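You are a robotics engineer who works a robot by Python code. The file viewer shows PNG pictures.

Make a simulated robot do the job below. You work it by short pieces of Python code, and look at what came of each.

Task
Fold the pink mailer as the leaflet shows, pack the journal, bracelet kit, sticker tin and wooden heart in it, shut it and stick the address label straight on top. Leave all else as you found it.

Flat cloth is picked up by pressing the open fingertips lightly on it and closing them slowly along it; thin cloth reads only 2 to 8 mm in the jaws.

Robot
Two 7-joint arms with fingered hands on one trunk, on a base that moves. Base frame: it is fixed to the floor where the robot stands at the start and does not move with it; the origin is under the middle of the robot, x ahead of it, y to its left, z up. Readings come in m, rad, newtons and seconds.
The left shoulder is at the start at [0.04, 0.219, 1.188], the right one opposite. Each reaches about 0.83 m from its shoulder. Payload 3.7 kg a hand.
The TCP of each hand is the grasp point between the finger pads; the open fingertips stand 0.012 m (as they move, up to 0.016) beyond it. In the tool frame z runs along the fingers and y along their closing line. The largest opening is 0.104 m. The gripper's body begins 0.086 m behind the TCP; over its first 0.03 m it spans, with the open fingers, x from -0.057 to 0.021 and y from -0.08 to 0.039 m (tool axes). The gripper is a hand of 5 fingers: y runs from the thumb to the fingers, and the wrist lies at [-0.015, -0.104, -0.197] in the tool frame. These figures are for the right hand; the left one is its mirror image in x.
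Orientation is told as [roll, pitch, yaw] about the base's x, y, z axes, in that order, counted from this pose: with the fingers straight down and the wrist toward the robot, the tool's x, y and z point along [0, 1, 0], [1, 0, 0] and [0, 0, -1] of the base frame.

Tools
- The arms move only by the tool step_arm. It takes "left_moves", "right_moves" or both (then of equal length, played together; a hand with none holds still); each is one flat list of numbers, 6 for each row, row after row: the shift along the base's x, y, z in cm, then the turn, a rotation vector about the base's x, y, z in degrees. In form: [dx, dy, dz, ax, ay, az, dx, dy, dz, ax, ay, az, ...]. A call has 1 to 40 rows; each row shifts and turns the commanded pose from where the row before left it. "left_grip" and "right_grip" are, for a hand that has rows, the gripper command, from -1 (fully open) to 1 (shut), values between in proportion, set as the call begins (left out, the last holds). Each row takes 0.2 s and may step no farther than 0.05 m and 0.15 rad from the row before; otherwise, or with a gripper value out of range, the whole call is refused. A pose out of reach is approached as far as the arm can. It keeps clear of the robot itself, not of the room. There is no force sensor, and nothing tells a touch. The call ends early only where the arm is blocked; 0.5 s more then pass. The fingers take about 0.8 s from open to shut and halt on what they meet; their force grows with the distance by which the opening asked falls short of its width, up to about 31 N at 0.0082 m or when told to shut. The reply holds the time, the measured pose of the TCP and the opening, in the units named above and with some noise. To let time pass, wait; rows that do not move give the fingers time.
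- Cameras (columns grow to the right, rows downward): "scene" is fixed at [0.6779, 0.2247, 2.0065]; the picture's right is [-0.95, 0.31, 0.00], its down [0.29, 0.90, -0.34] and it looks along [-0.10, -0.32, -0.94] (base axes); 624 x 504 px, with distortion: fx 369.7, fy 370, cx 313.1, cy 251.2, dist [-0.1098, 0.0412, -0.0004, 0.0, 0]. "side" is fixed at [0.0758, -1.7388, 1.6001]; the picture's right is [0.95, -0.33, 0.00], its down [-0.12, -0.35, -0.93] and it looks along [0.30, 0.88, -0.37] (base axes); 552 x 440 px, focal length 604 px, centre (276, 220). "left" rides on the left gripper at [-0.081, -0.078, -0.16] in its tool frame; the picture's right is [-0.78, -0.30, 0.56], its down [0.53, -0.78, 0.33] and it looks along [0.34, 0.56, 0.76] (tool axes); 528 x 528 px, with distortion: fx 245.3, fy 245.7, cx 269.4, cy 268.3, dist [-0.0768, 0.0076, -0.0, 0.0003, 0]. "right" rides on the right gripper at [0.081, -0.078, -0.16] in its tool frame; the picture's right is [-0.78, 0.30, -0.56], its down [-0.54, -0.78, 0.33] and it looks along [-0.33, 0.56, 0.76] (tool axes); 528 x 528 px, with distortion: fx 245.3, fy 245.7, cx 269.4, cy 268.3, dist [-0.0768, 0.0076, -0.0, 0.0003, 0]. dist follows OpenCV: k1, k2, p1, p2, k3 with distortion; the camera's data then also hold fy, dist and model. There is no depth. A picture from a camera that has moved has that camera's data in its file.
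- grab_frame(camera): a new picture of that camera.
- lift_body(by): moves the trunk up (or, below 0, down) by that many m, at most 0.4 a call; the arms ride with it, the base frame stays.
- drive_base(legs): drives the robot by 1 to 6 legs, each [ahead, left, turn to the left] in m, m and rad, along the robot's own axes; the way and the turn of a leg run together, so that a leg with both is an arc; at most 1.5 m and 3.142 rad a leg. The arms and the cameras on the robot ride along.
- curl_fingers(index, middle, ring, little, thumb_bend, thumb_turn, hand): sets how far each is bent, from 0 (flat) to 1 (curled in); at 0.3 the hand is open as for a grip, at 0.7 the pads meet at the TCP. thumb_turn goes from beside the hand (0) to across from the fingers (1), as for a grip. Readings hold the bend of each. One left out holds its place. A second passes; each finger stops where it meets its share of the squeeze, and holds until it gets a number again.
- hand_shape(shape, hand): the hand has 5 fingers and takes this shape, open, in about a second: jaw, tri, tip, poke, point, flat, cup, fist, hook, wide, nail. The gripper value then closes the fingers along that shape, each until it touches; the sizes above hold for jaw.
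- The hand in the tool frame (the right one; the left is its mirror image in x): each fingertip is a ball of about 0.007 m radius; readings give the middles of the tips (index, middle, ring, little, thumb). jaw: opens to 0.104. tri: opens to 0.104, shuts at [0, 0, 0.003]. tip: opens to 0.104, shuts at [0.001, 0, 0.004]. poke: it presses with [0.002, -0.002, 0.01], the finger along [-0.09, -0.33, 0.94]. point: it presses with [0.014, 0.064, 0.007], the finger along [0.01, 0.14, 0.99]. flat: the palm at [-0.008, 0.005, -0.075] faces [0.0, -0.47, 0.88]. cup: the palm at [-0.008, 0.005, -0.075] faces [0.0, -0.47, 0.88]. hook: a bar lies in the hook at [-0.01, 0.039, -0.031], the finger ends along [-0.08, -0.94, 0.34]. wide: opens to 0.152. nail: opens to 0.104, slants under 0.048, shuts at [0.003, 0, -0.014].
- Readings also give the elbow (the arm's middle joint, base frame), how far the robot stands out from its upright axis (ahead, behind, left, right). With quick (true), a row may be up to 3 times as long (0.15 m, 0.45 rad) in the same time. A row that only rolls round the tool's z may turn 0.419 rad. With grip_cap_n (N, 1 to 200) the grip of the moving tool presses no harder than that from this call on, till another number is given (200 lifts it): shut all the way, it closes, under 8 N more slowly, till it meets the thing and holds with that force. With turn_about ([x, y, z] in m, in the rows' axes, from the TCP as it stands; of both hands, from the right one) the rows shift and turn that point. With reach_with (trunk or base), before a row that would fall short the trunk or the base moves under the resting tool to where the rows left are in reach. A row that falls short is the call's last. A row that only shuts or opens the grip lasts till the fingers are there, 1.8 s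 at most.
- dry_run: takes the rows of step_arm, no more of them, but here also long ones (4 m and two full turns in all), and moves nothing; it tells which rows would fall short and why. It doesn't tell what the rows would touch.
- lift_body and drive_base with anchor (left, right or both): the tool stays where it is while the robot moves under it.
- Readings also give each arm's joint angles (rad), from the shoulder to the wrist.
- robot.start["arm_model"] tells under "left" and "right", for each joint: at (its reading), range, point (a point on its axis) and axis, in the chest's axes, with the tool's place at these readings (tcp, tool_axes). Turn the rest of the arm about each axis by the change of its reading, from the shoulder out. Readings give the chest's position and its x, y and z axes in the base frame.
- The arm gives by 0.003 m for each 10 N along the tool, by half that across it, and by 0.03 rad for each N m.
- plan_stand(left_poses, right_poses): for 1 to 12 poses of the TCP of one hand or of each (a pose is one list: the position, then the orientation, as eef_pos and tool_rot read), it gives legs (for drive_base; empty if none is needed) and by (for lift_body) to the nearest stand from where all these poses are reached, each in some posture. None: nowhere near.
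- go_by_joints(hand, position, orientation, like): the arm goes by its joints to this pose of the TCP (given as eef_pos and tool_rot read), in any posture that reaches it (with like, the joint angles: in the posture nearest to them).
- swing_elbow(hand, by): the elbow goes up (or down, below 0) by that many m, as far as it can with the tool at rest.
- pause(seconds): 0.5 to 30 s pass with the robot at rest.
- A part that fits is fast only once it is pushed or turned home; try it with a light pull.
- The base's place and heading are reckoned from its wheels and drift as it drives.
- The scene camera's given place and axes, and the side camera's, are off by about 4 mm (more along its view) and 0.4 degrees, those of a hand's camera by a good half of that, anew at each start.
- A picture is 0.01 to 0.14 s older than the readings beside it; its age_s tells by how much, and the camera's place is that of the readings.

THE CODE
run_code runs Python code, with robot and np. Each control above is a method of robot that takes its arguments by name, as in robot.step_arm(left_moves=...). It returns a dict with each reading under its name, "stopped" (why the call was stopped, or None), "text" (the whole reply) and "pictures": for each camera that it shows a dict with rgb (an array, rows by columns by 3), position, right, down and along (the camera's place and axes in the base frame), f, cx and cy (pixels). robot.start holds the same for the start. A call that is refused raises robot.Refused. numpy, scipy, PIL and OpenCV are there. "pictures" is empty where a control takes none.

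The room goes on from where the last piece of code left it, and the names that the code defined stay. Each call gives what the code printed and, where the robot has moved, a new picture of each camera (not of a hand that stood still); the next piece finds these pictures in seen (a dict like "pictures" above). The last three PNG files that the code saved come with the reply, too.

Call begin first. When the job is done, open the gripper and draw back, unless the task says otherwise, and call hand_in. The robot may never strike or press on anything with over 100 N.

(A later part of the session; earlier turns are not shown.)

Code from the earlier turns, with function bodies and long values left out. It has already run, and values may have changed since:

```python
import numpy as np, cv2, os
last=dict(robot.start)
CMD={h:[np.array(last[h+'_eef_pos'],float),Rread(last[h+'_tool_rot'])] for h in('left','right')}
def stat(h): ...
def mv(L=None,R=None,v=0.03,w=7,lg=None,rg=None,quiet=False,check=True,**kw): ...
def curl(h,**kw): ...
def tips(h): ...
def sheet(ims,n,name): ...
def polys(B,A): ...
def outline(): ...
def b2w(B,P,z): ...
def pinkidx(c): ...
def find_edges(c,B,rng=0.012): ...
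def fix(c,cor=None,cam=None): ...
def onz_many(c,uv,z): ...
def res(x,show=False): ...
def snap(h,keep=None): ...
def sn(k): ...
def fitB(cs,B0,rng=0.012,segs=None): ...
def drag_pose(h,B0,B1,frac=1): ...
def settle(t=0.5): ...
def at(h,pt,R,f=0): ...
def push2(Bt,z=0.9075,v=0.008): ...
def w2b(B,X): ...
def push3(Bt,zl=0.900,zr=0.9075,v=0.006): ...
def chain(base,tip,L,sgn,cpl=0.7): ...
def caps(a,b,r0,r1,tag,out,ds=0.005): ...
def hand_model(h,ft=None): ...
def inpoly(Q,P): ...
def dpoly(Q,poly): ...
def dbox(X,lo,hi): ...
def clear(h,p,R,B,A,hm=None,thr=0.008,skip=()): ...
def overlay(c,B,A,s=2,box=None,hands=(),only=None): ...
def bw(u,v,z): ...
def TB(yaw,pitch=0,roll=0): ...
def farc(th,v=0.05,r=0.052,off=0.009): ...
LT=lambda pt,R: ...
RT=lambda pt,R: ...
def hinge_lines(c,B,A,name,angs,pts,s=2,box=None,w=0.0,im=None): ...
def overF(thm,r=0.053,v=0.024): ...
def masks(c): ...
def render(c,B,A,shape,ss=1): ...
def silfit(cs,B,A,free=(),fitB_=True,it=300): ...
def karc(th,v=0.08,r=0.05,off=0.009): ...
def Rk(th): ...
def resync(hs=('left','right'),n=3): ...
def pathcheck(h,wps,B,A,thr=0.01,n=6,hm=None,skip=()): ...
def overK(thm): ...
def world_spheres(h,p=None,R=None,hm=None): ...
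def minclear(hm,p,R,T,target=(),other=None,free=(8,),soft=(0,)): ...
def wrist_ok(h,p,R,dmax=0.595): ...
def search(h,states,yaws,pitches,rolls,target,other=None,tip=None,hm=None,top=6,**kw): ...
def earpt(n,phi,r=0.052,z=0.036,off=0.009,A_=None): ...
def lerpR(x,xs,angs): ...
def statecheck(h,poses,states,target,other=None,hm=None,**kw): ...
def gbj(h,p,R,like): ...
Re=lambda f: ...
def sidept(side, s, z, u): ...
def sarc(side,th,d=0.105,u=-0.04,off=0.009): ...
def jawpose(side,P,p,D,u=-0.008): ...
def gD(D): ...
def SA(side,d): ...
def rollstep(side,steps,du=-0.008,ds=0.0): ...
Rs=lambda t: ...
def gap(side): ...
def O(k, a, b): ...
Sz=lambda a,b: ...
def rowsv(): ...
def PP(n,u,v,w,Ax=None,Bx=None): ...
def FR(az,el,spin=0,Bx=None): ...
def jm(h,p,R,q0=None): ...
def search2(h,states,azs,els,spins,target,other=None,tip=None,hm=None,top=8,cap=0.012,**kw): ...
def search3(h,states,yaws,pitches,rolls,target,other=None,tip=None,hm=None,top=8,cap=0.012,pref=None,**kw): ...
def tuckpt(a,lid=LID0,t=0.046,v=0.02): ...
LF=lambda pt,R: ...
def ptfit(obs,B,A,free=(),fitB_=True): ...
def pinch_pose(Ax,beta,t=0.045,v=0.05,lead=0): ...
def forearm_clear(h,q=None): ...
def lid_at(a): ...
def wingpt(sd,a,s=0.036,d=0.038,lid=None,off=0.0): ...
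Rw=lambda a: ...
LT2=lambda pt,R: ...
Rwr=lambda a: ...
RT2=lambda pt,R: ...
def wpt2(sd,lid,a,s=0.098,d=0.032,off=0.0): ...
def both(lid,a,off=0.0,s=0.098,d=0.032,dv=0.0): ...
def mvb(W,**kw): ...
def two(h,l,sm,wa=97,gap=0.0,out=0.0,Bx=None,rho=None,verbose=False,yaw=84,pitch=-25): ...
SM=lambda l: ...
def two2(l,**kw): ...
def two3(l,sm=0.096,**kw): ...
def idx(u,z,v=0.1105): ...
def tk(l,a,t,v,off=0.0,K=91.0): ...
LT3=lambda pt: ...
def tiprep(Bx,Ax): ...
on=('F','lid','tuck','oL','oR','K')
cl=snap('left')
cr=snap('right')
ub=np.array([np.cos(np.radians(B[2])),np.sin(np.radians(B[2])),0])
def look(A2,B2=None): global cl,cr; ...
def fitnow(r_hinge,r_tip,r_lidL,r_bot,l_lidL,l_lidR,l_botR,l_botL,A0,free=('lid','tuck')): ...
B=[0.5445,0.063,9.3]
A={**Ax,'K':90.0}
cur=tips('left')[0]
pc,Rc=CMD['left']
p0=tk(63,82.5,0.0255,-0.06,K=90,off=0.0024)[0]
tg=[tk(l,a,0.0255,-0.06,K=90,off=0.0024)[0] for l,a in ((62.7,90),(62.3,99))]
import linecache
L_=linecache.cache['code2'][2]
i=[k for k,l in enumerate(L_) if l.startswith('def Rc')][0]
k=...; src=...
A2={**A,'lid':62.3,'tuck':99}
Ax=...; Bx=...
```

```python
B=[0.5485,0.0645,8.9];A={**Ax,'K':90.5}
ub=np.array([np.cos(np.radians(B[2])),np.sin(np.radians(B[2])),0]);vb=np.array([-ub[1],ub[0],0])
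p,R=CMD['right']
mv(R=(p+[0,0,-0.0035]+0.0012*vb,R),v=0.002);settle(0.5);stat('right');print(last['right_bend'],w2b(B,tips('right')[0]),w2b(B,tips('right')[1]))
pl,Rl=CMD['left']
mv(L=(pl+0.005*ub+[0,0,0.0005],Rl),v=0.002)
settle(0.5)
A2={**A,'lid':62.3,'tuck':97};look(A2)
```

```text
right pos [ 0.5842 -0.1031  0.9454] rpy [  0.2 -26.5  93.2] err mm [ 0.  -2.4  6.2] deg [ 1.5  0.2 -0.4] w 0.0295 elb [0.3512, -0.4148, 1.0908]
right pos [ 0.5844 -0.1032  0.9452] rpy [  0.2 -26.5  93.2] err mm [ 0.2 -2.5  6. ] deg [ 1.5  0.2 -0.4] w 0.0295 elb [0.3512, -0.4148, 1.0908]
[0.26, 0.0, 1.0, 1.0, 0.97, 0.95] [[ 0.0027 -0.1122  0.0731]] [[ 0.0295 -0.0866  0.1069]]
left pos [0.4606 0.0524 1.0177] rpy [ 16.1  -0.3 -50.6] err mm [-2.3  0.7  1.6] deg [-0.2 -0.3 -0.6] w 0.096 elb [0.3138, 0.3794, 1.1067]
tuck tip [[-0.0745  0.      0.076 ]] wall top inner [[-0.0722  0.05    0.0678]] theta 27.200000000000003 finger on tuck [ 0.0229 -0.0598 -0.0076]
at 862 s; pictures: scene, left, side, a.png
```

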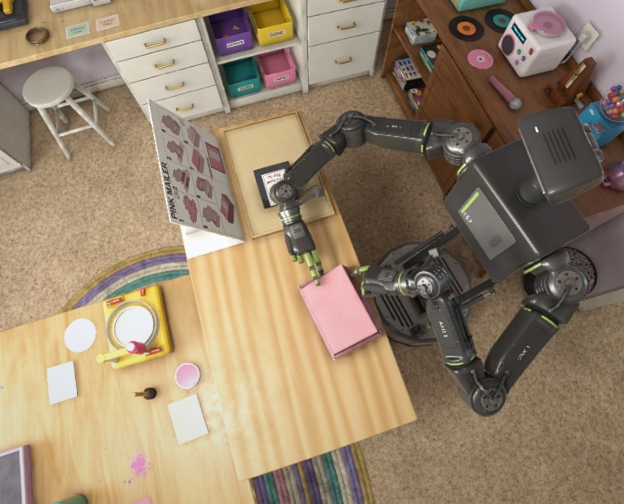

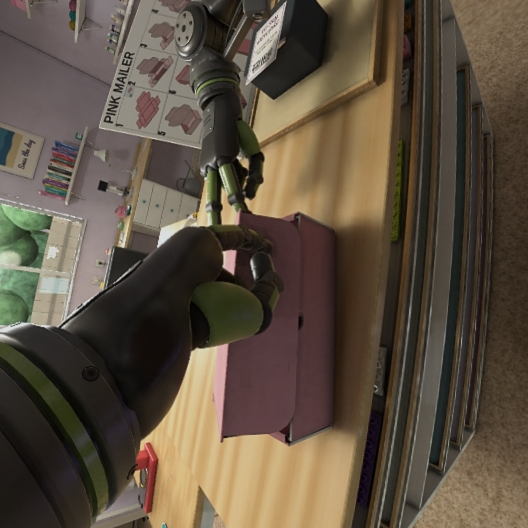

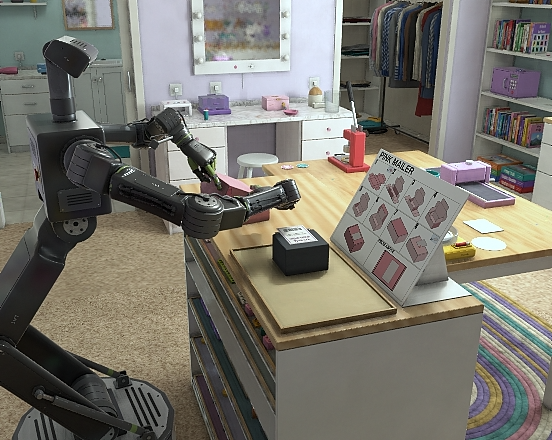

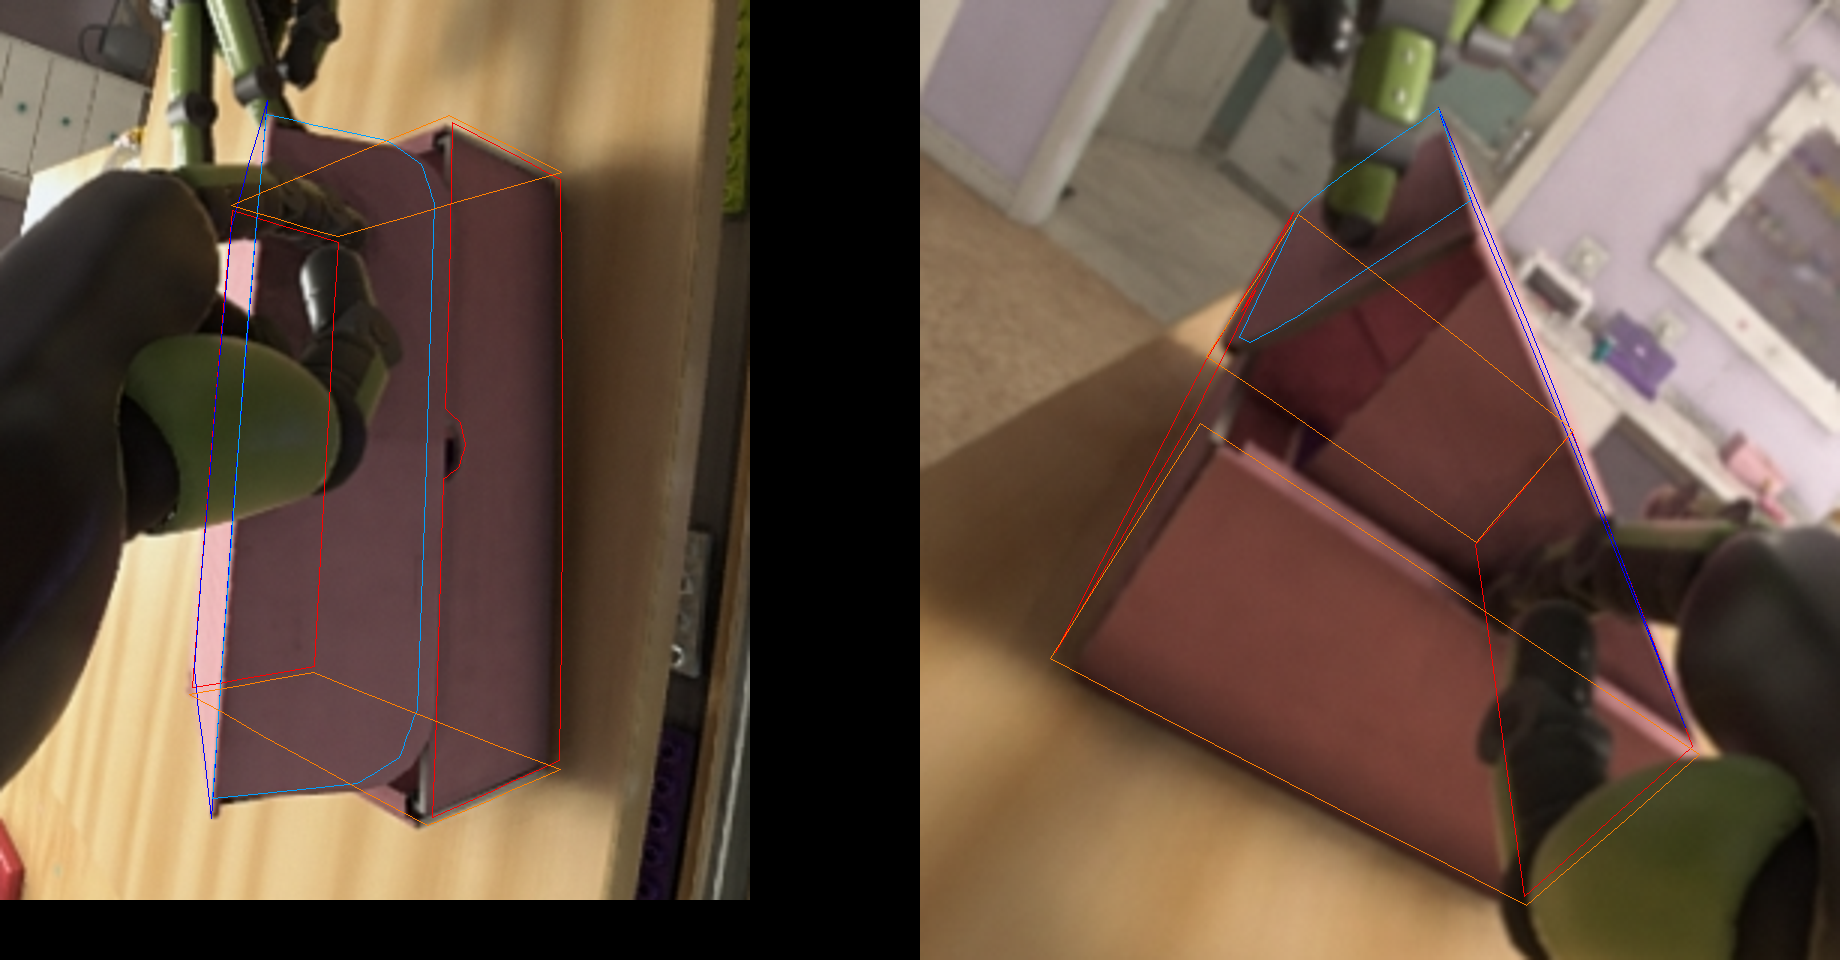

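```python
Bx,Ax=fitnow((1477,236),(1226,345),(1446,128),(1072,667),(215,815),(274,118),(555,180),(552,763),A2,free=('lid','tuck','K'))
print(w2b(Bx,tips('right')[0]),w2b(Bx,tips('right')[1]));stat('right')
```

```text
pt [0.5542 0.0677 8.5958] {'lid': 64.4, 'tuck': 89.2, 'K': 89.9} res [-0.4  0.5 -0.1  0.  -0.8  0.1 -1.1  0.5 -0.2  0.3 -1.3 -0.4 -0.5 -0.6 -1.1  4.2]
tuck tip [[-0.0814  0.      0.0754]] wall top inner [[-0.0722  0.05    0.0678]] theta 25.697269079801003 finger on tuck [ 0.0229 -0.0625 -0.0108]
[[-0.0007 -0.1137  0.0738]] [[ 0.0256 -0.0881  0.1072]]
right pos [ 0.5857 -0.1022  0.9454] rpy [  0.2 -26.5  93. ] err mm [ 1.5 -1.5  6.2] deg [ 1.5  0.2 -0.5] w 0.0295 elb [0.3512, -0.4148, 1.0908]
at 862 s; pictures: a.png
```

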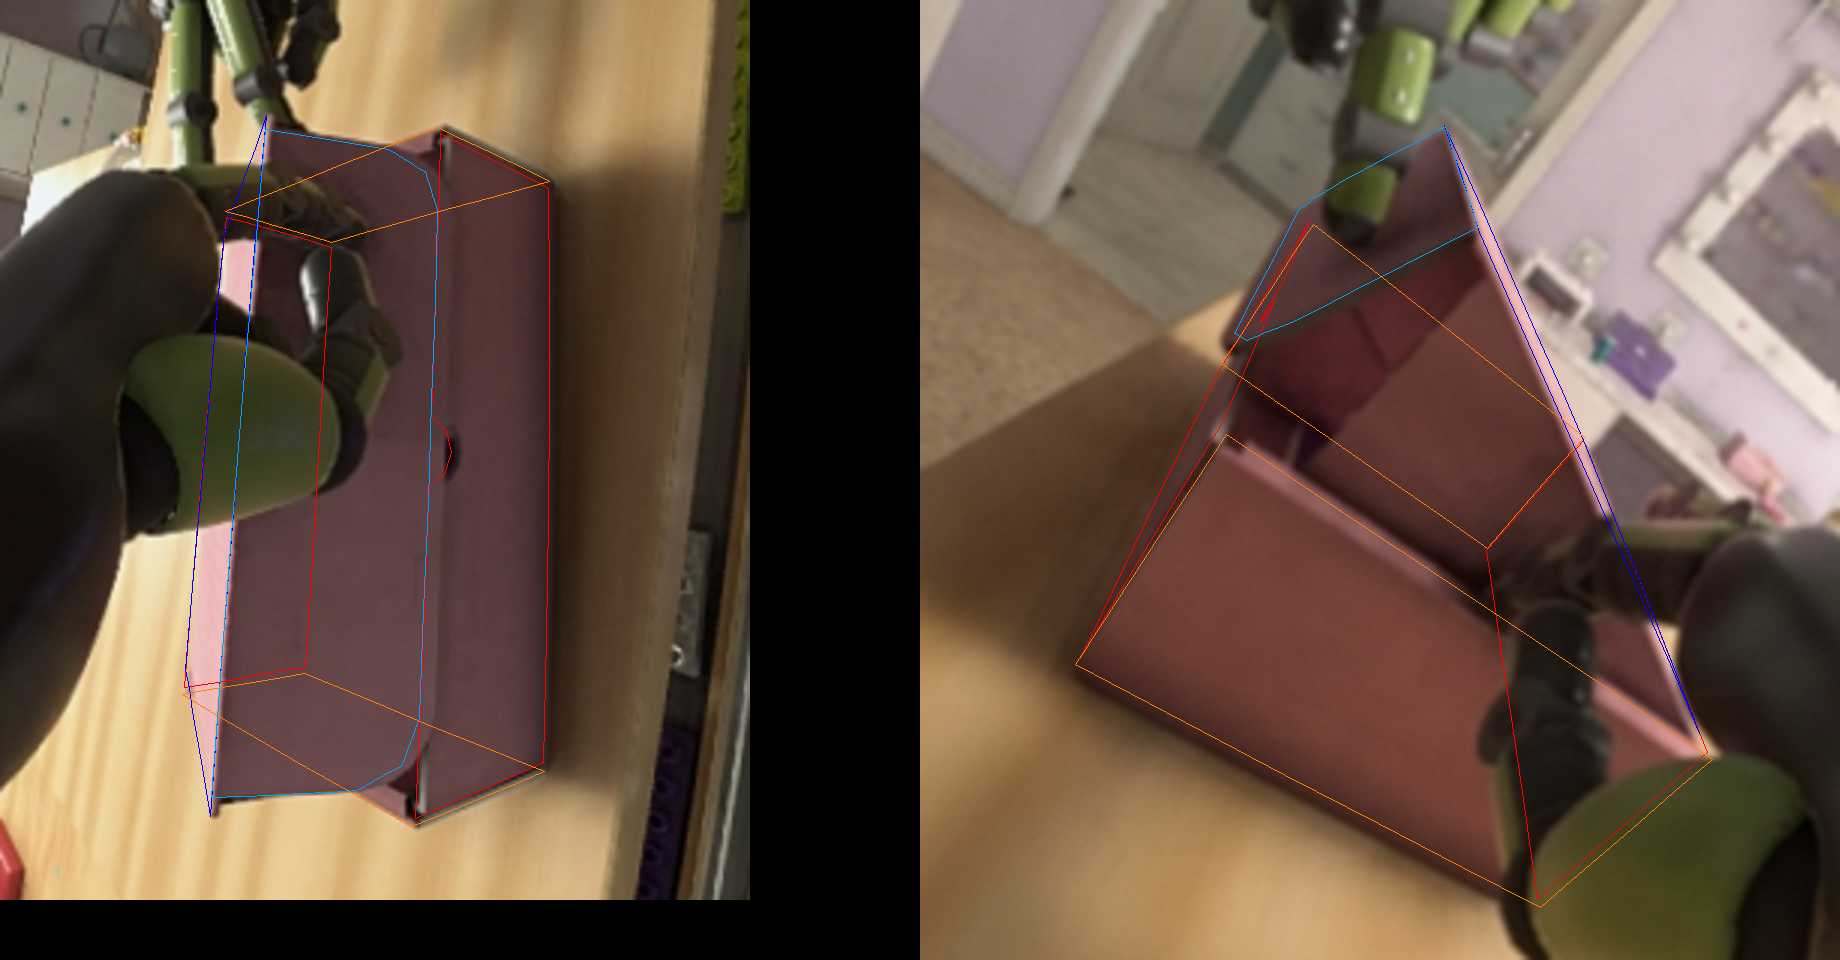

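```python
B=[0.5535,0.067,8.6];A={**Ax,'K':90.0}
ub=np.array([np.cos(np.radians(B[2])),np.sin(np.radians(B[2])),0]);vb=np.array([-ub[1],ub[0],0])
pl,Rl=CMD['left']
w1=pl-0.008*ub+[0,0,0.008];w2=pl-0.016*ub+[0,0,0.020];w3=pl-0.03*ub+[0,0,0.035]
mv(L=[(w1,Rl),(w2,Rl),(w3,Rl)],v=0.005)
p,R=CMD['right']
mv(R=[(p+[0,0,0.012],R),(p-0.035*vb+[0,0,0.03],R),(p-0.06*vb+[0,0,0.035],R)],v=0.01)
settle(0.5)
A2={**A,'lid':59,'tuck':62};look(A2)
sheet([overlay(cl,B,A2,1.8,only=on),overlay(cr,B,A2,1.8,only=on)],2,'b.png')
```

```text
left pos [0.4326 0.0479 1.0515] rpy [ 16.3  -0.2 -50.1] err mm [-0.7  0.7  0.4] deg [ 0.  -0.3 -0.1] w 0.096 elb [0.3231, 0.3691, 1.1252]
right pos [ 0.5943 -0.1622  0.9758] rpy [  0.2 -25.6  93.3] err mm [ 1.1 -2.2  1.6] deg [ 0.6  0.2 -0.2] w 0.0282 elb [0.338, -0.4371, 1.1105]
tuck tip [[-0.099  -0.      0.1098]] wall top inner [[-0.0722  0.05    0.0678]] theta 31.0 finger on tuck [ 0.0427 -0.0604 -0.0328]
at 867 s; pictures: scene, right, left, side, a.png, b.png
```

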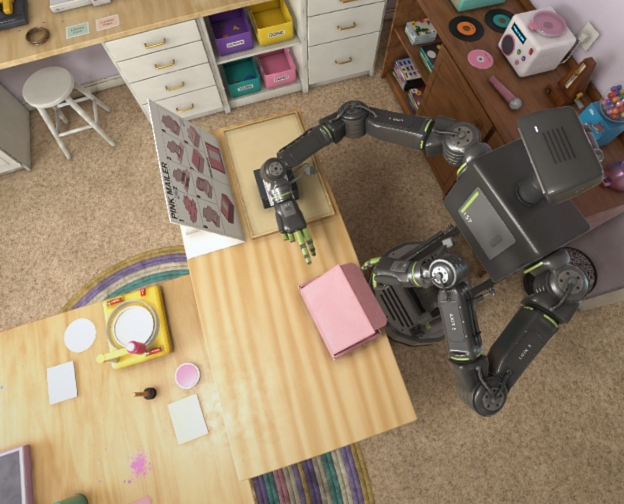

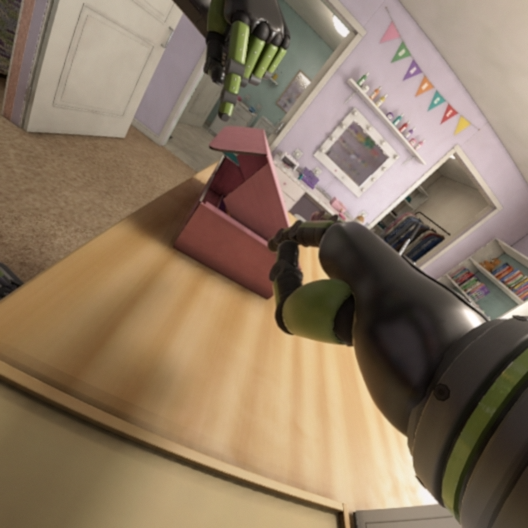

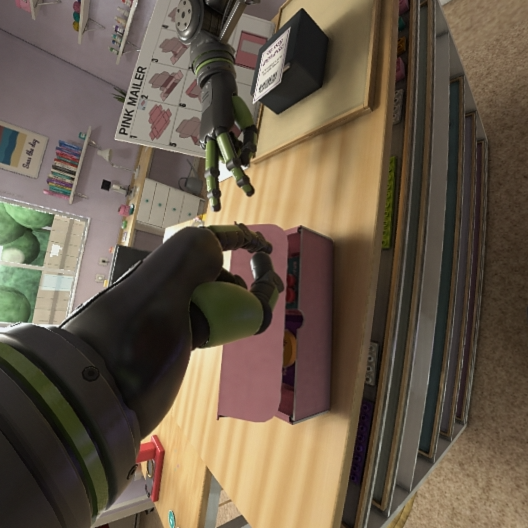

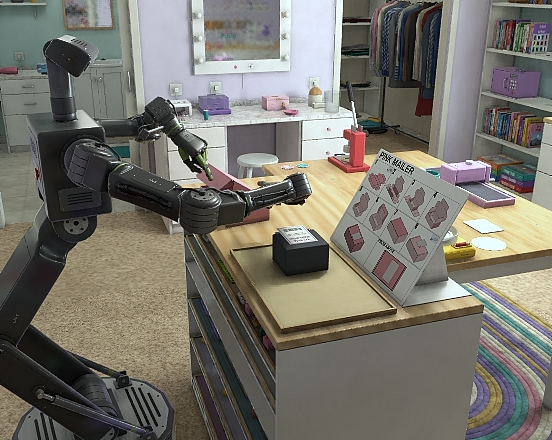

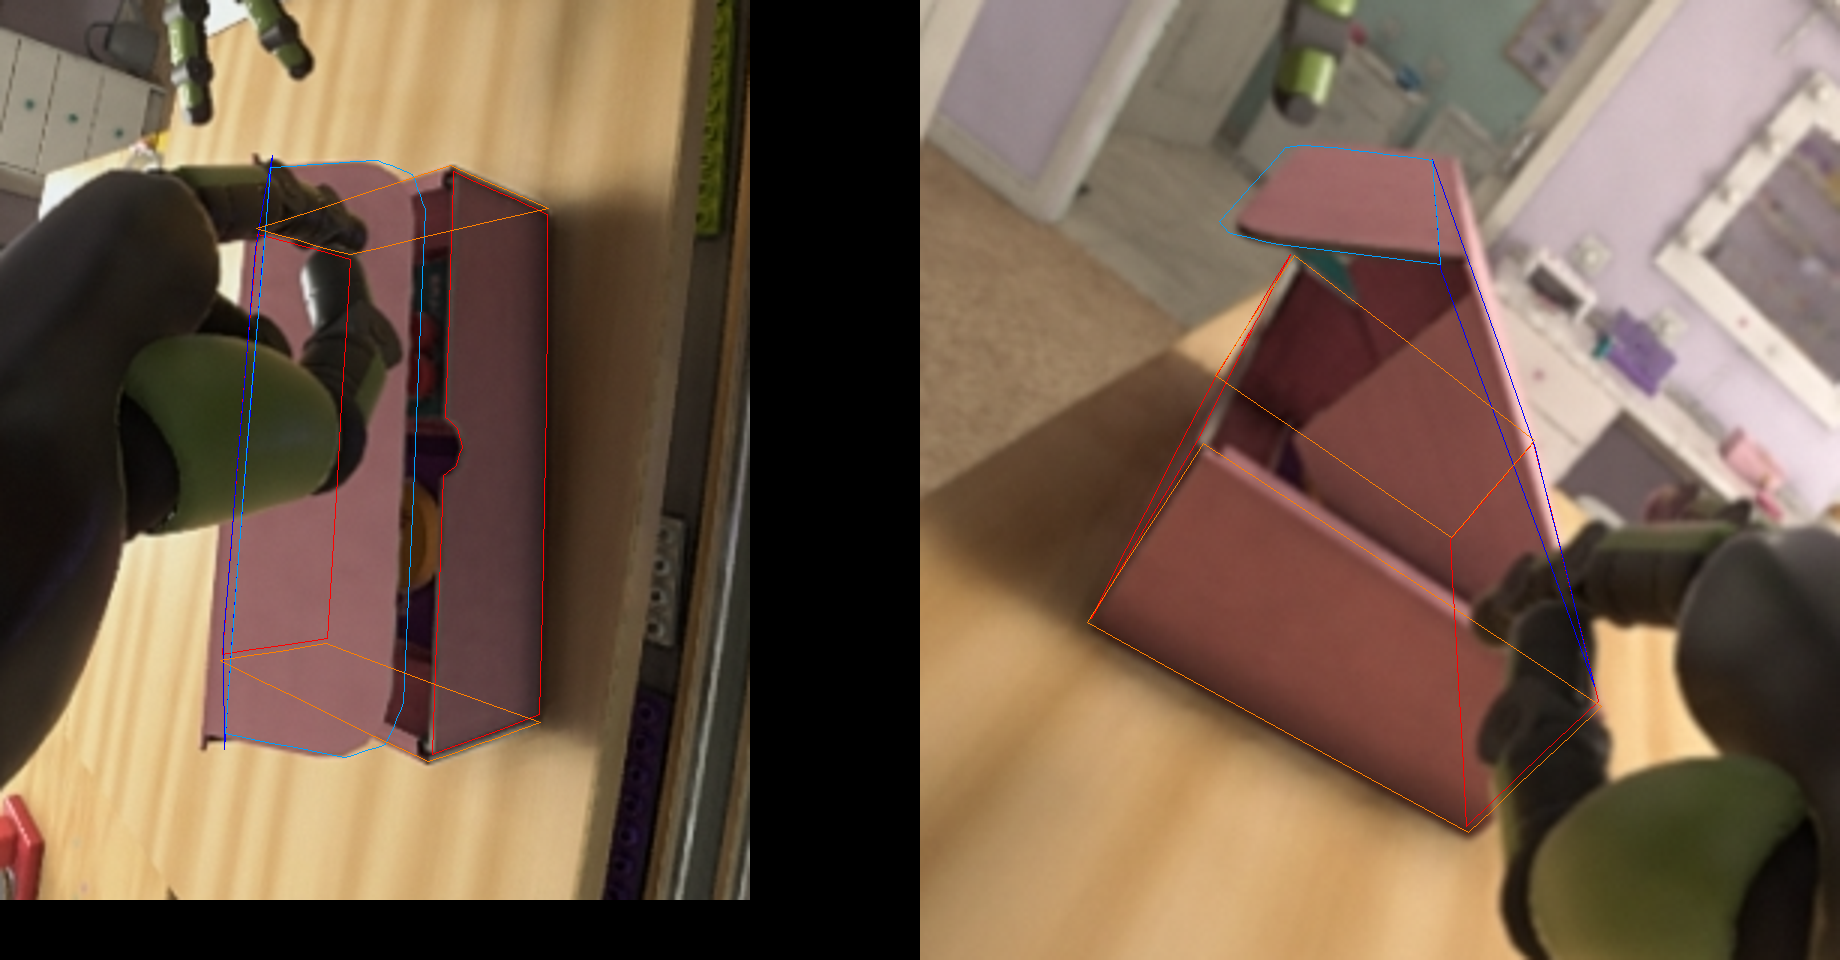

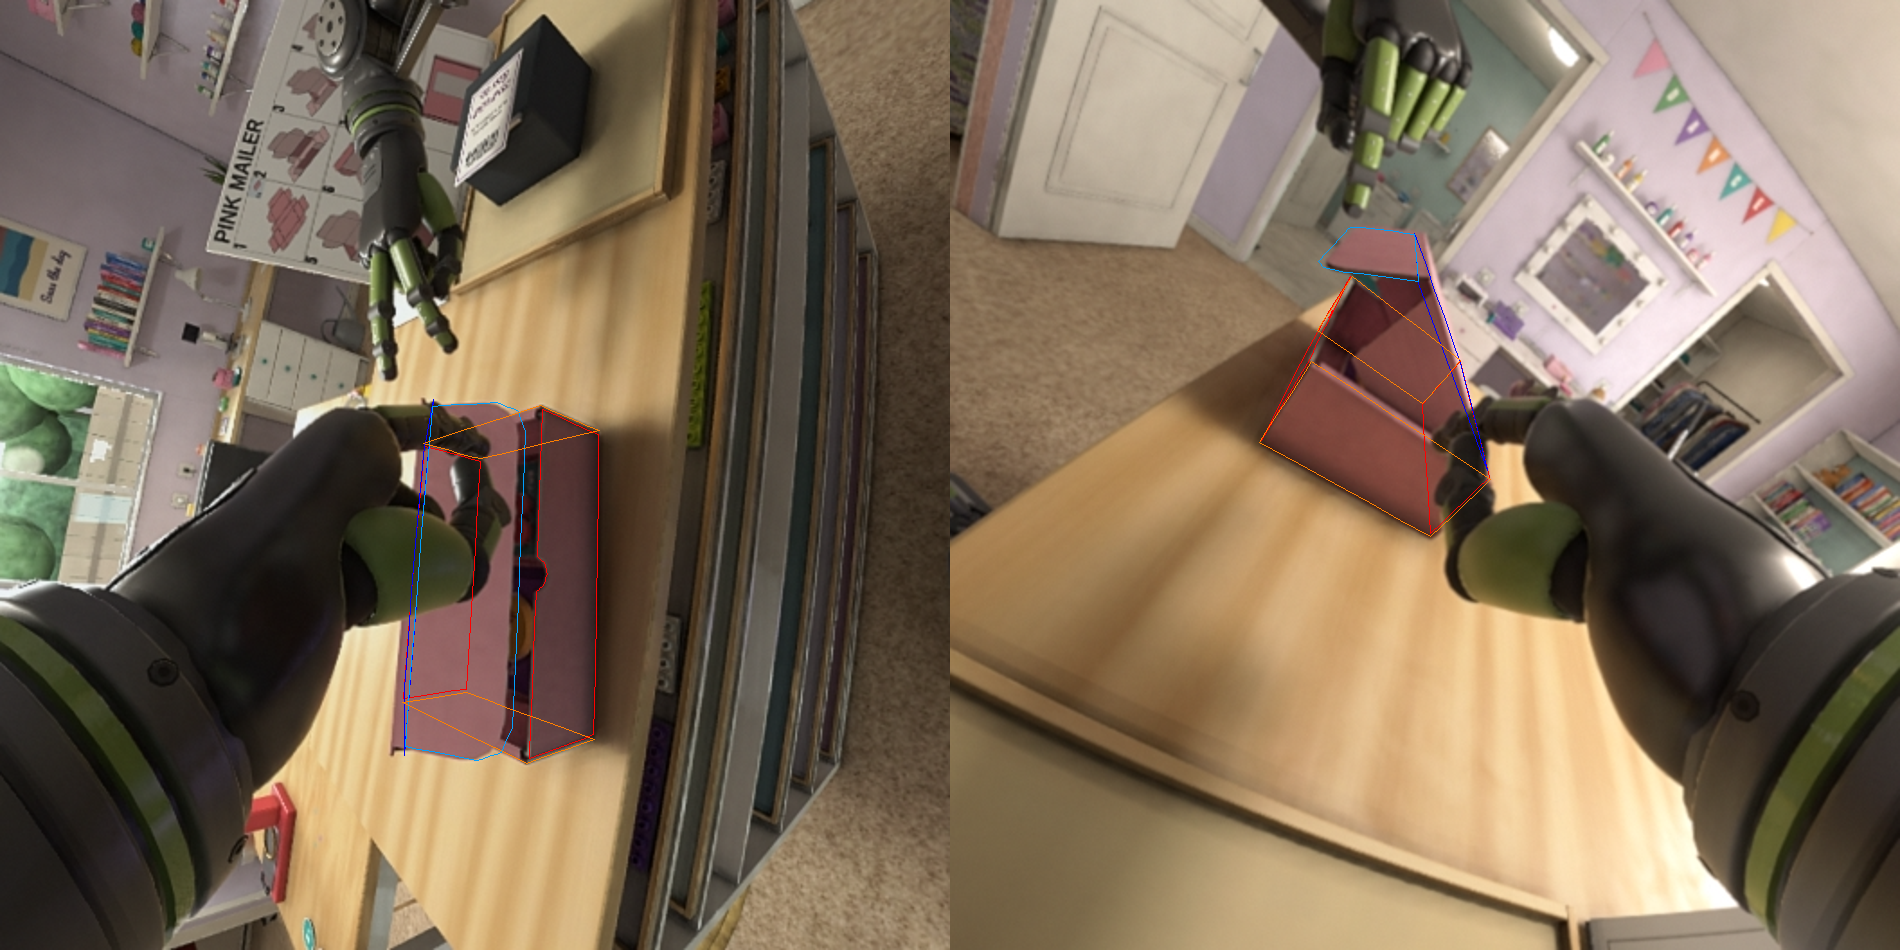

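```python
curl('right',middle=0.32)
A={**A,'lid':56,'tuck':64,'K':90}
print(last['right_fingertips'])
ptb=bw(0.0745+0.0075,-0.06,0.058)
st=[(ptb,A),(ptb-0.004*ub,A)]
oth=world_spheres('left',*LT3(tk(63,100,0.03,-0.06)[0]))
res=search3('right',st,[50,60,70,80,90],[-30,-20,-10,0],[-15,0,15],('K','lid','oR','eKR'),other=oth,top=14,pref=(80,-20,0))
print(last['right_joint angles'])
```

```text
[[0.0139, 0.0628, 0.0001], [-0.011, 0.0658, 0.0052], [-0.0253, -0.0095, -0.0635], [-0.0367, -0.01, -0.067], [0.0166, 0.0357, -0.0335]]
[6.4, 90, 0, 0, 'K:index'] q [ 1.5   0.32 -1.45  0.67  2.07 -1.38 -1.3 ] e0.000 m0.63 wrist [ 0.7  -0.14  1.16]
[6.2, 80, 0, 0, 'K:index'] q [ 1.48  0.47 -1.45  0.96  2.   -1.21 -1.01] e0.000 m0.80 wrist [ 0.67 -0.15  1.16]
[6.1, 70, 0, 15, 'lid:thumb'] q [ 1.47  0.41 -1.46  0.79  2.11 -1.32 -0.86] e0.000 m0.69 wrist [ 0.69 -0.16  1.14]
[4.4, 90, -10, 0, 'oR:thumb'] q [ 1.42  0.35 -1.36  0.63  2.17 -1.37 -1.41] e0.000 m0.60 wrist [ 0.7  -0.17  1.13]
[4.3, 90, 0, -15, 'K:index'] q [ 1.45  0.54 -1.41  1.13  1.9  -1.09 -1.2 ] e0.000 m0.92 wrist [ 0.65 -0.15  1.16]
[2.6, 70, 0, 0, 'lid:thumb'] q [ 1.47  0.56 -1.46  1.17  1.88 -1.08 -0.73] e0.000 m0.93 wrist [ 0.64 -0.15  1.16]
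[1.8, 60, 0, 15, 'lid:thumb'] q [ 1.46  0.54 -1.48  1.06  2.04 -1.14 -0.59] e0.000 m0.82 wrist [ 0.66 -0.16  1.14]
[1.4, 80, 0, -15, 'lid:thumb'] q [ 1.44  0.61 -1.41  1.31  1.74 -0.99 -0.89] e0.000 m1.01 wrist [ 0.62 -0.15  1.16]
[1.3, 80, -10, 0, 'lid:thumb'] q [ 1.39  0.52 -1.37  0.97  2.11 -1.14 -1.14] e0.000 m0.75 wrist [ 0.67 -0.18  1.13]
[0.5, 70, -10, 15, 'lid:thumb'] q [ 1.38  0.48 -1.38  0.84  2.2  -1.24 -0.98] e0.000 m0.66 wrist [ 0.68 -0.19  1.11]
[0.2, 90, -10, -15, 'lid:thumb'] q [ 1.36  0.58 -1.33  1.1   2.04 -1.04 -1.34] e0.000 m0.82 wrist [ 0.65 -0.18  1.13]
[1.194, 0.93, -1.169, 1.237, 2.396, -1.276, -1.396]
at 868 s; pictures: scene, side
```

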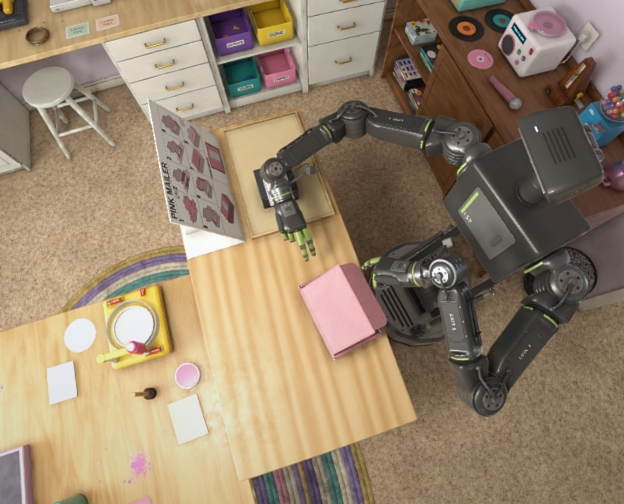

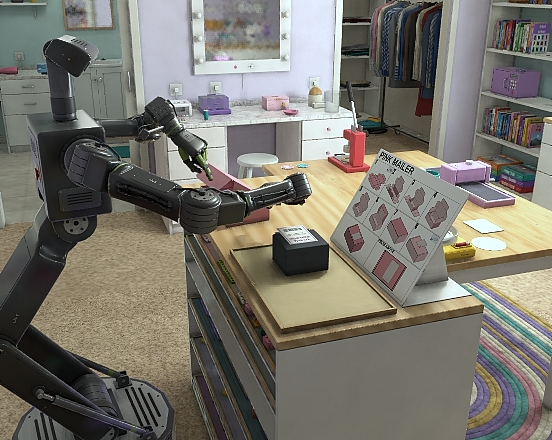

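```python
Rbk=TB(82,0,0)
p,R=CMD['right']
wps=[RT(bw(0.03,-0.17,0.135),TB(84,-12,0)),RT(bw(0.095,-0.12,0.11),Rbk),RT(bw(0.093,-0.06,0.10),Rbk),RT(bw(0.090,-0.06,0.058),Rbk),RT(bw(0.083,-0.06,0.058),Rbk)]
pathcheck('right',wps,B,A,0.008)
mv(R=wps[:3],v=0.025);mv(R=wps[3:4],v=0.012);mv(R=wps[4:],v=0.003);settle(0.5)
print(w2b(B,tips('right')[0]))
cl=snap('left');cr=snap('right')
sheet([overlay(cl,B,A,1.8,only=on),overlay(cr,B,A,1.8,only=on)],2,'b.png')
```

```text
right near: {(4, 'K', 'index'): 3.6, (4, 'K', 'itip'): 3.5, (4, 'lid', 'index'): 3.7, (4, 'lid', 'itip'): 6.8}
right pos [ 0.6688 -0.0413  1.0044] rpy [ 0.1 -0.7 90.4] err mm [-0.3 -0.8  1.9] deg [ 0.7  0.1 -0.2] w 0.0282 elb [0.4258, -0.2859, 1.1718]
right pos [ 0.6663 -0.0423  0.9626] rpy [ 0.1 -0.6 90.4] err mm [ 0.2 -1.4  2.1] deg [ 0.6  0.1 -0.2] w 0.0282 elb [0.4214, -0.2898, 1.1515]
right pos [ 0.6591 -0.0437  0.9622] rpy [ 0.1 -0.6 90.4] err mm [-0.1 -1.7  1.7] deg [ 0.6  0.1 -0.2] w 0.0282 elb [0.4203, -0.2974, 1.1455]
[[ 0.0833 -0.0613  0.0602]]
at 874 s; pictures: scene, right, side, b.png
```

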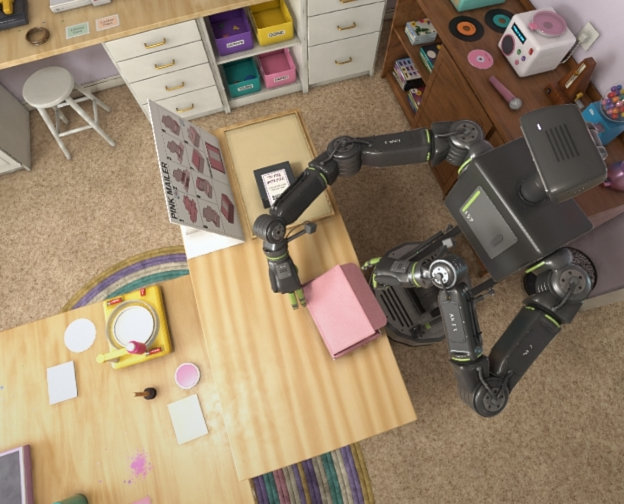

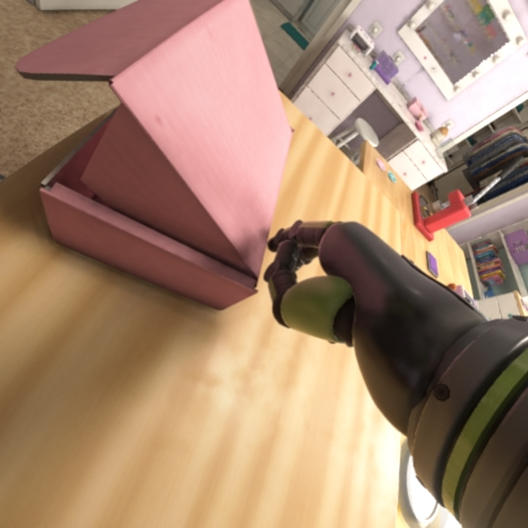

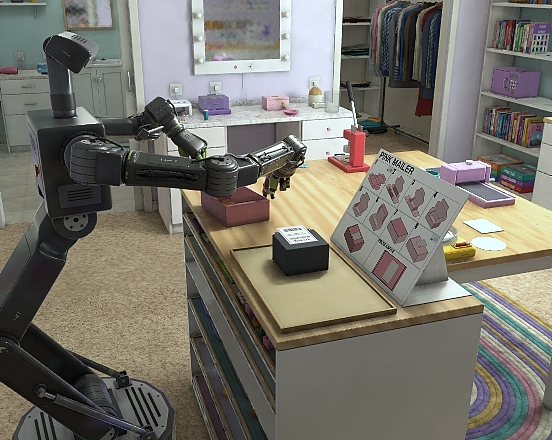

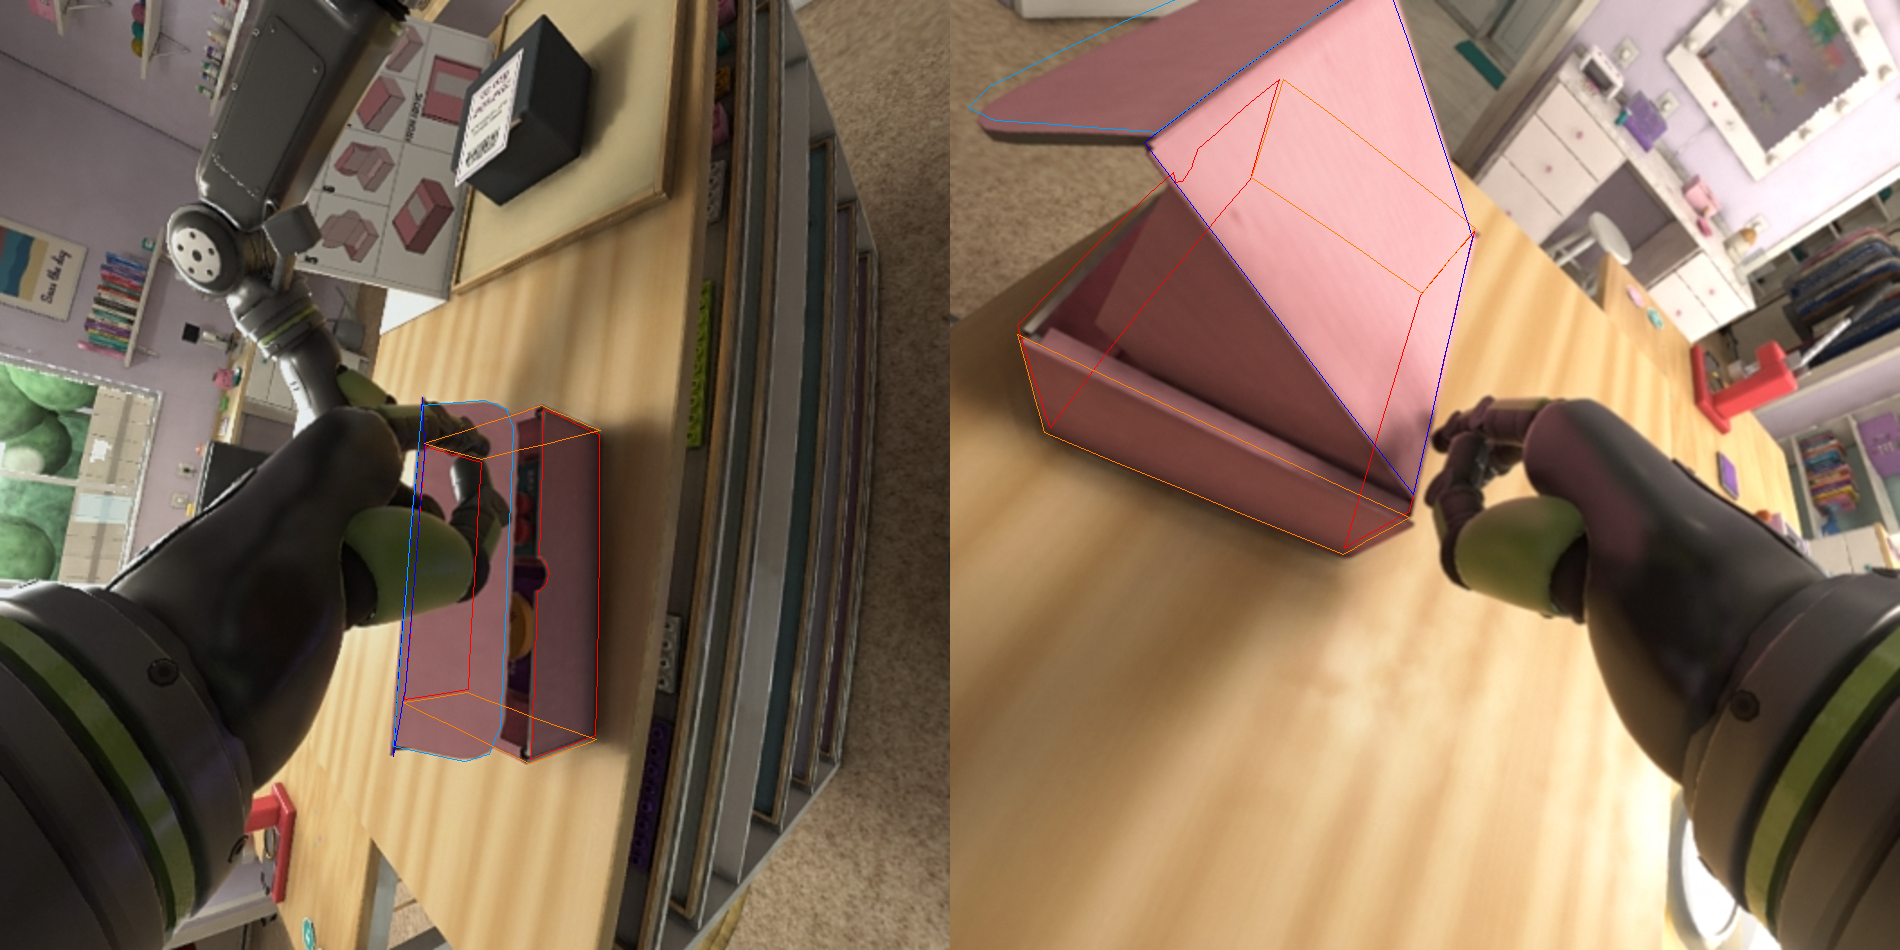

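```python
p,R=CMD['right'];mv(R=(p-0.003*ub+[0,0,-0.001],R),v=0.002)
A={**A,'lid':56,'tuck':67}
st=[tk(56,67,0.044,-0.06,off=0.012,K=90),tk(56,67,0.043,-0.06,off=0.0015,K=90),tk(58,78,0.040,-0.06,off=0.001,K=90),tk(59.5,88,0.038,-0.06,off=0.0,K=90)]
print([w2b(B,s[0]) for s in st])
wps=[LT3(s[0]) for s in st]
for w,s in zip(wps,st): print(clear('left',*w,B,s[1],thr=0.008))
mv(L=wps[:1],v=0.01);mv(L=wps[1:],v=0.003);settle(0.5)
def look(A2,B2=None):
    global cl,cr
    cl=snap('left');cr=snap('right');B2=B2 or B
    sheet([overlay(cl,B2,A2,3,(150,170,400,470),only=on),overlay(cr,B2,A2,3,(0,0,320,320),only=on)],2,'a.png')
    tiprep(B2,A2);print('right tip',w2b(B2,tips('right')[0]),last['right_fingertips'][0])
A2=st[-1][1];look(A2)
```

```text
right pos [ 0.6565 -0.0434  0.9624] rpy [ 0.1 -0.7 90.4] err mm [ 0.3 -1.   2.9] deg [ 0.7  0.1 -0.2] w 0.0282 elb [0.4167, -0.3019, 1.1478]
[array([[-0.0918, -0.06  ,  0.1383]]), array([[-0.0852, -0.06  ,  0.13  ]]), array([[-0.081 , -0.06  ,  0.1188]]), array([[-0.0759, -0.06  ,  0.1104]])]
[]
[('tuck', 'index', 6.2), ('tuck', 'itip', 1.9)]
[('tuck', 'index', 5.3), ('tuck', 'itip', 1.4)]
[('tuck', 'index', 3.8), ('tuck', 'itip', 0.4)]
left pos [0.442  0.051  1.0448] rpy [ 16.2  -0.1 -50.1] err mm [-0.   0.4  0.1] deg [ 0.1 -0.2 -0. ] w 0.096 elb [0.3211, 0.3804, 1.1307]
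left pos [0.457  0.0538 1.0177] rpy [ 16.2  -0.3 -50.2] err mm [-0.8  0.8  0.9] deg [-0.1 -0.4 -0.2] w 0.096 elb [0.3144, 0.3813, 1.1106]
tuck tip [[-0.0812  0.      0.0889]] wall top inner [[-0.0722  0.05    0.0678]] theta 30.5 finger on tuck [ 0.037  -0.0599 -0.0101]
right tip [[ 0.0818 -0.0601  0.0605]] [0.0131, 0.0633, 0.0]
at 879 s; pictures: scene, right, left, side, a.png
```

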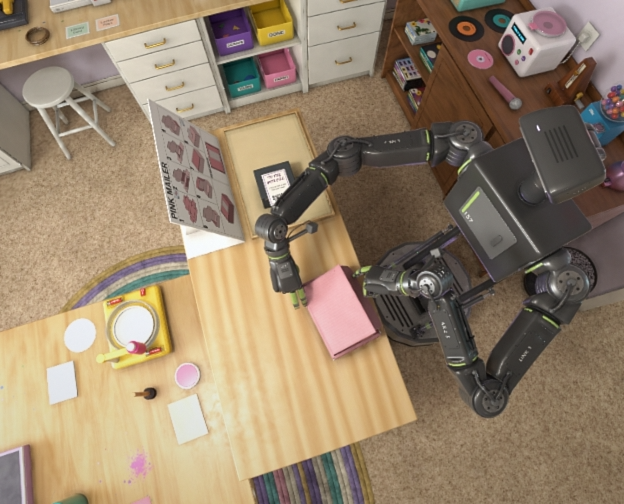

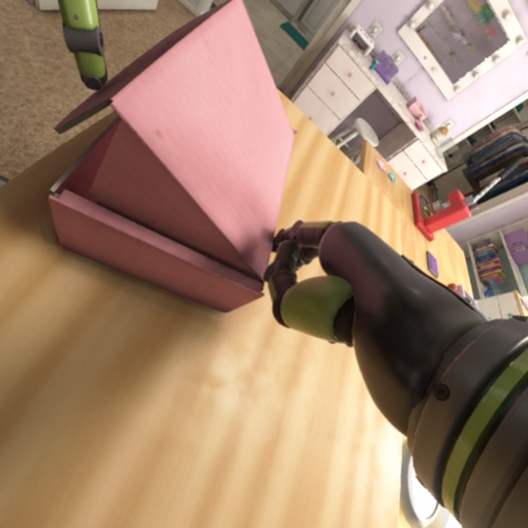

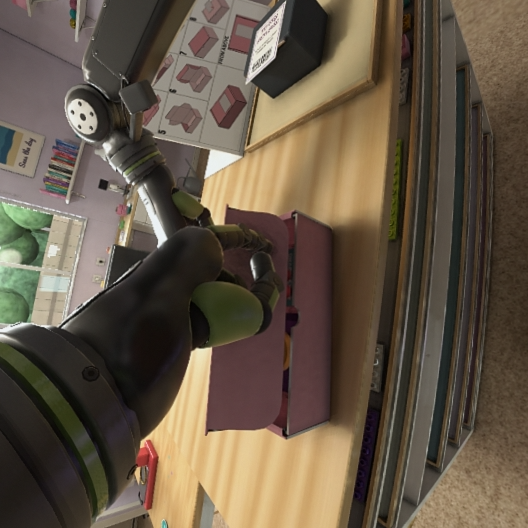

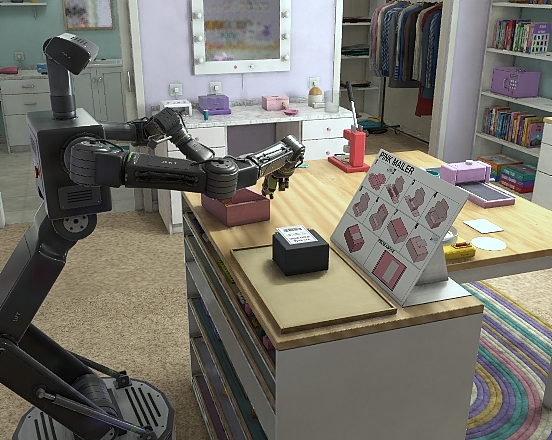

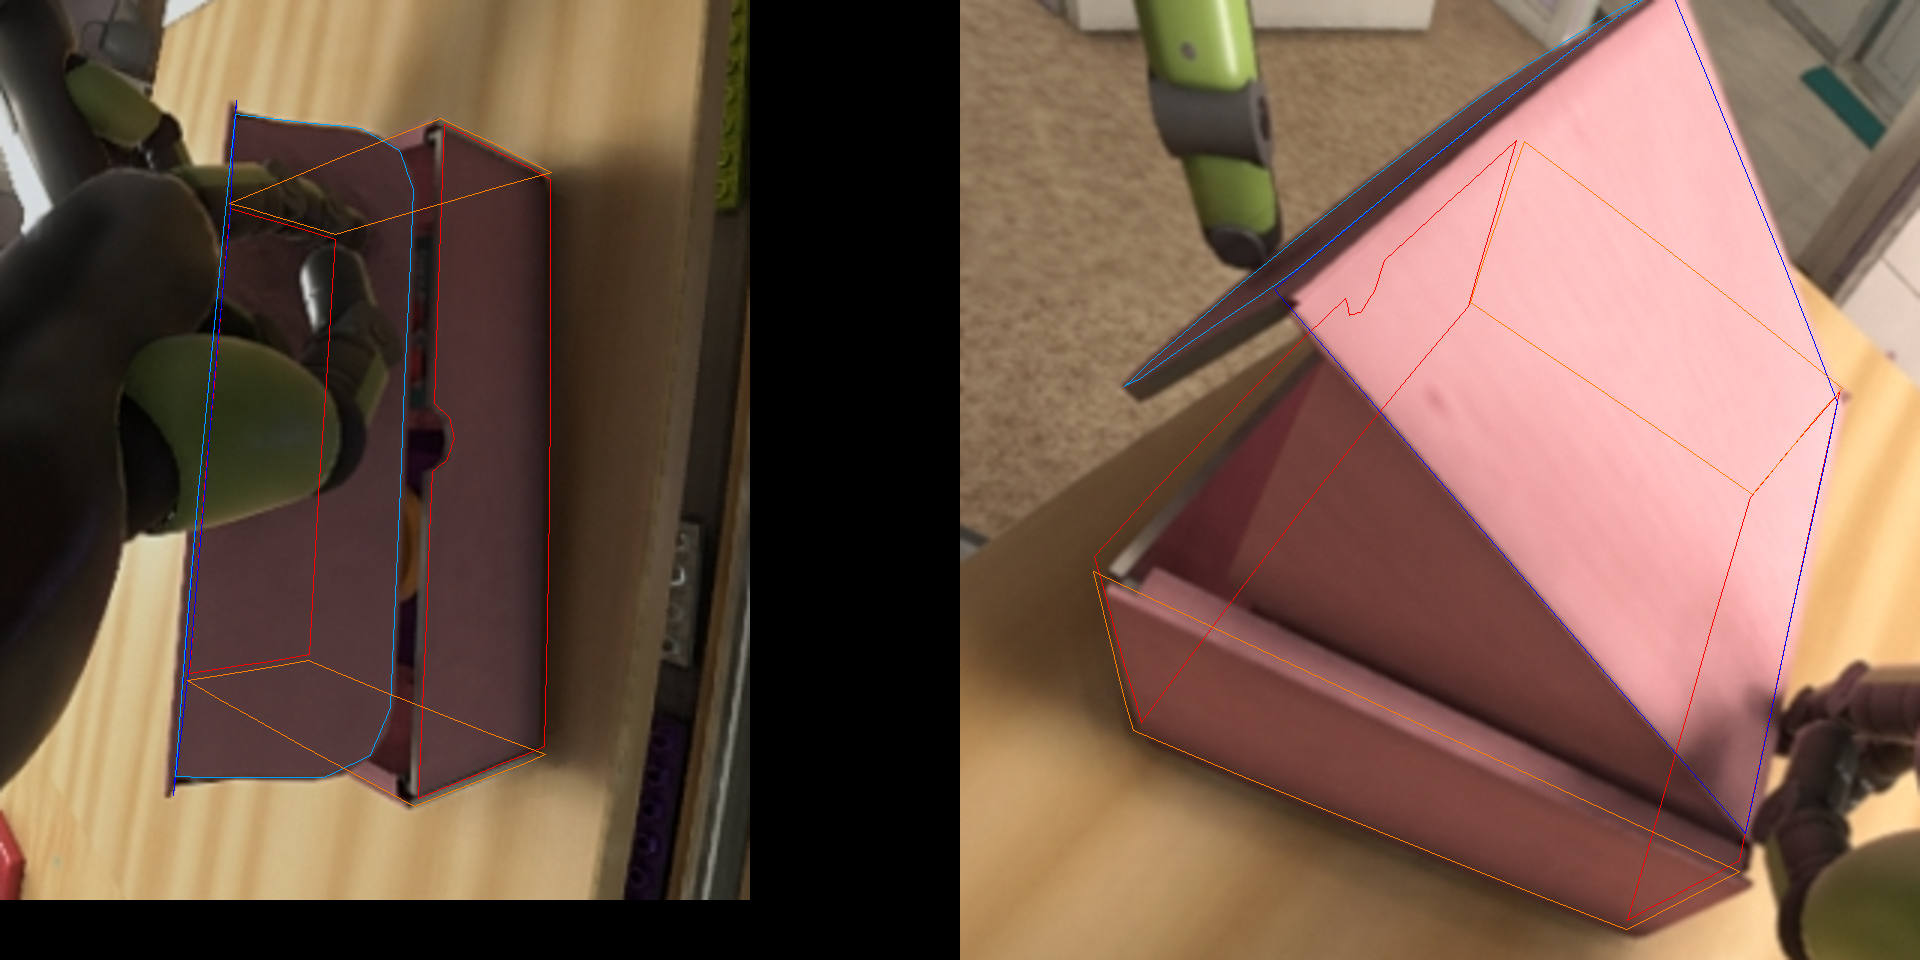

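```python
B=[0.5558,0.0673,8.6];A['F']=89.5
st=[tk(60,96,0.037,-0.06,off=-0.0005,K=90),tk(61,105,0.038,-0.06,off=-0.001,K=90)]
print([w2b(B,s[0]) for s in st])
wps=[LT3(s[0]) for s in st]
for w,s in zip(wps,st): print(clear('left',*w,B,s[1],thr=0.008))
mv(L=wps,v=0.002);settle(0.5)
A2=st[-1][1];look(A2)
```

```text
[array([[-0.0712, -0.06  ,  0.1063]]), array([[-0.0665, -0.06  ,  0.0996]])]
[('tuck', 'index', 2.9), ('tuck', 'itip', -0.2)]
[('tuck', 'index', 1.7), ('tuck', 'itip', -0.8)]
left pos [0.468  0.0555 1.0064] rpy [ 16.   -0.4 -50.5] err mm [-1.3  0.8  0.4] deg [-0.3 -0.3 -0.4] w 0.096 elb [0.3099, 0.3797, 1.1075]
tuck tip [[-0.0658 -0.      0.0778]] wall top inner [[-0.0706  0.05    0.0678]] theta 29 finger on tuck [ 0.0372 -0.0596 -0.0087]
right tip [[ 0.0807 -0.0601  0.0606]] [0.0122, 0.0634, 0.0]
at 882 s; pictures: scene, left, side, a.png
```

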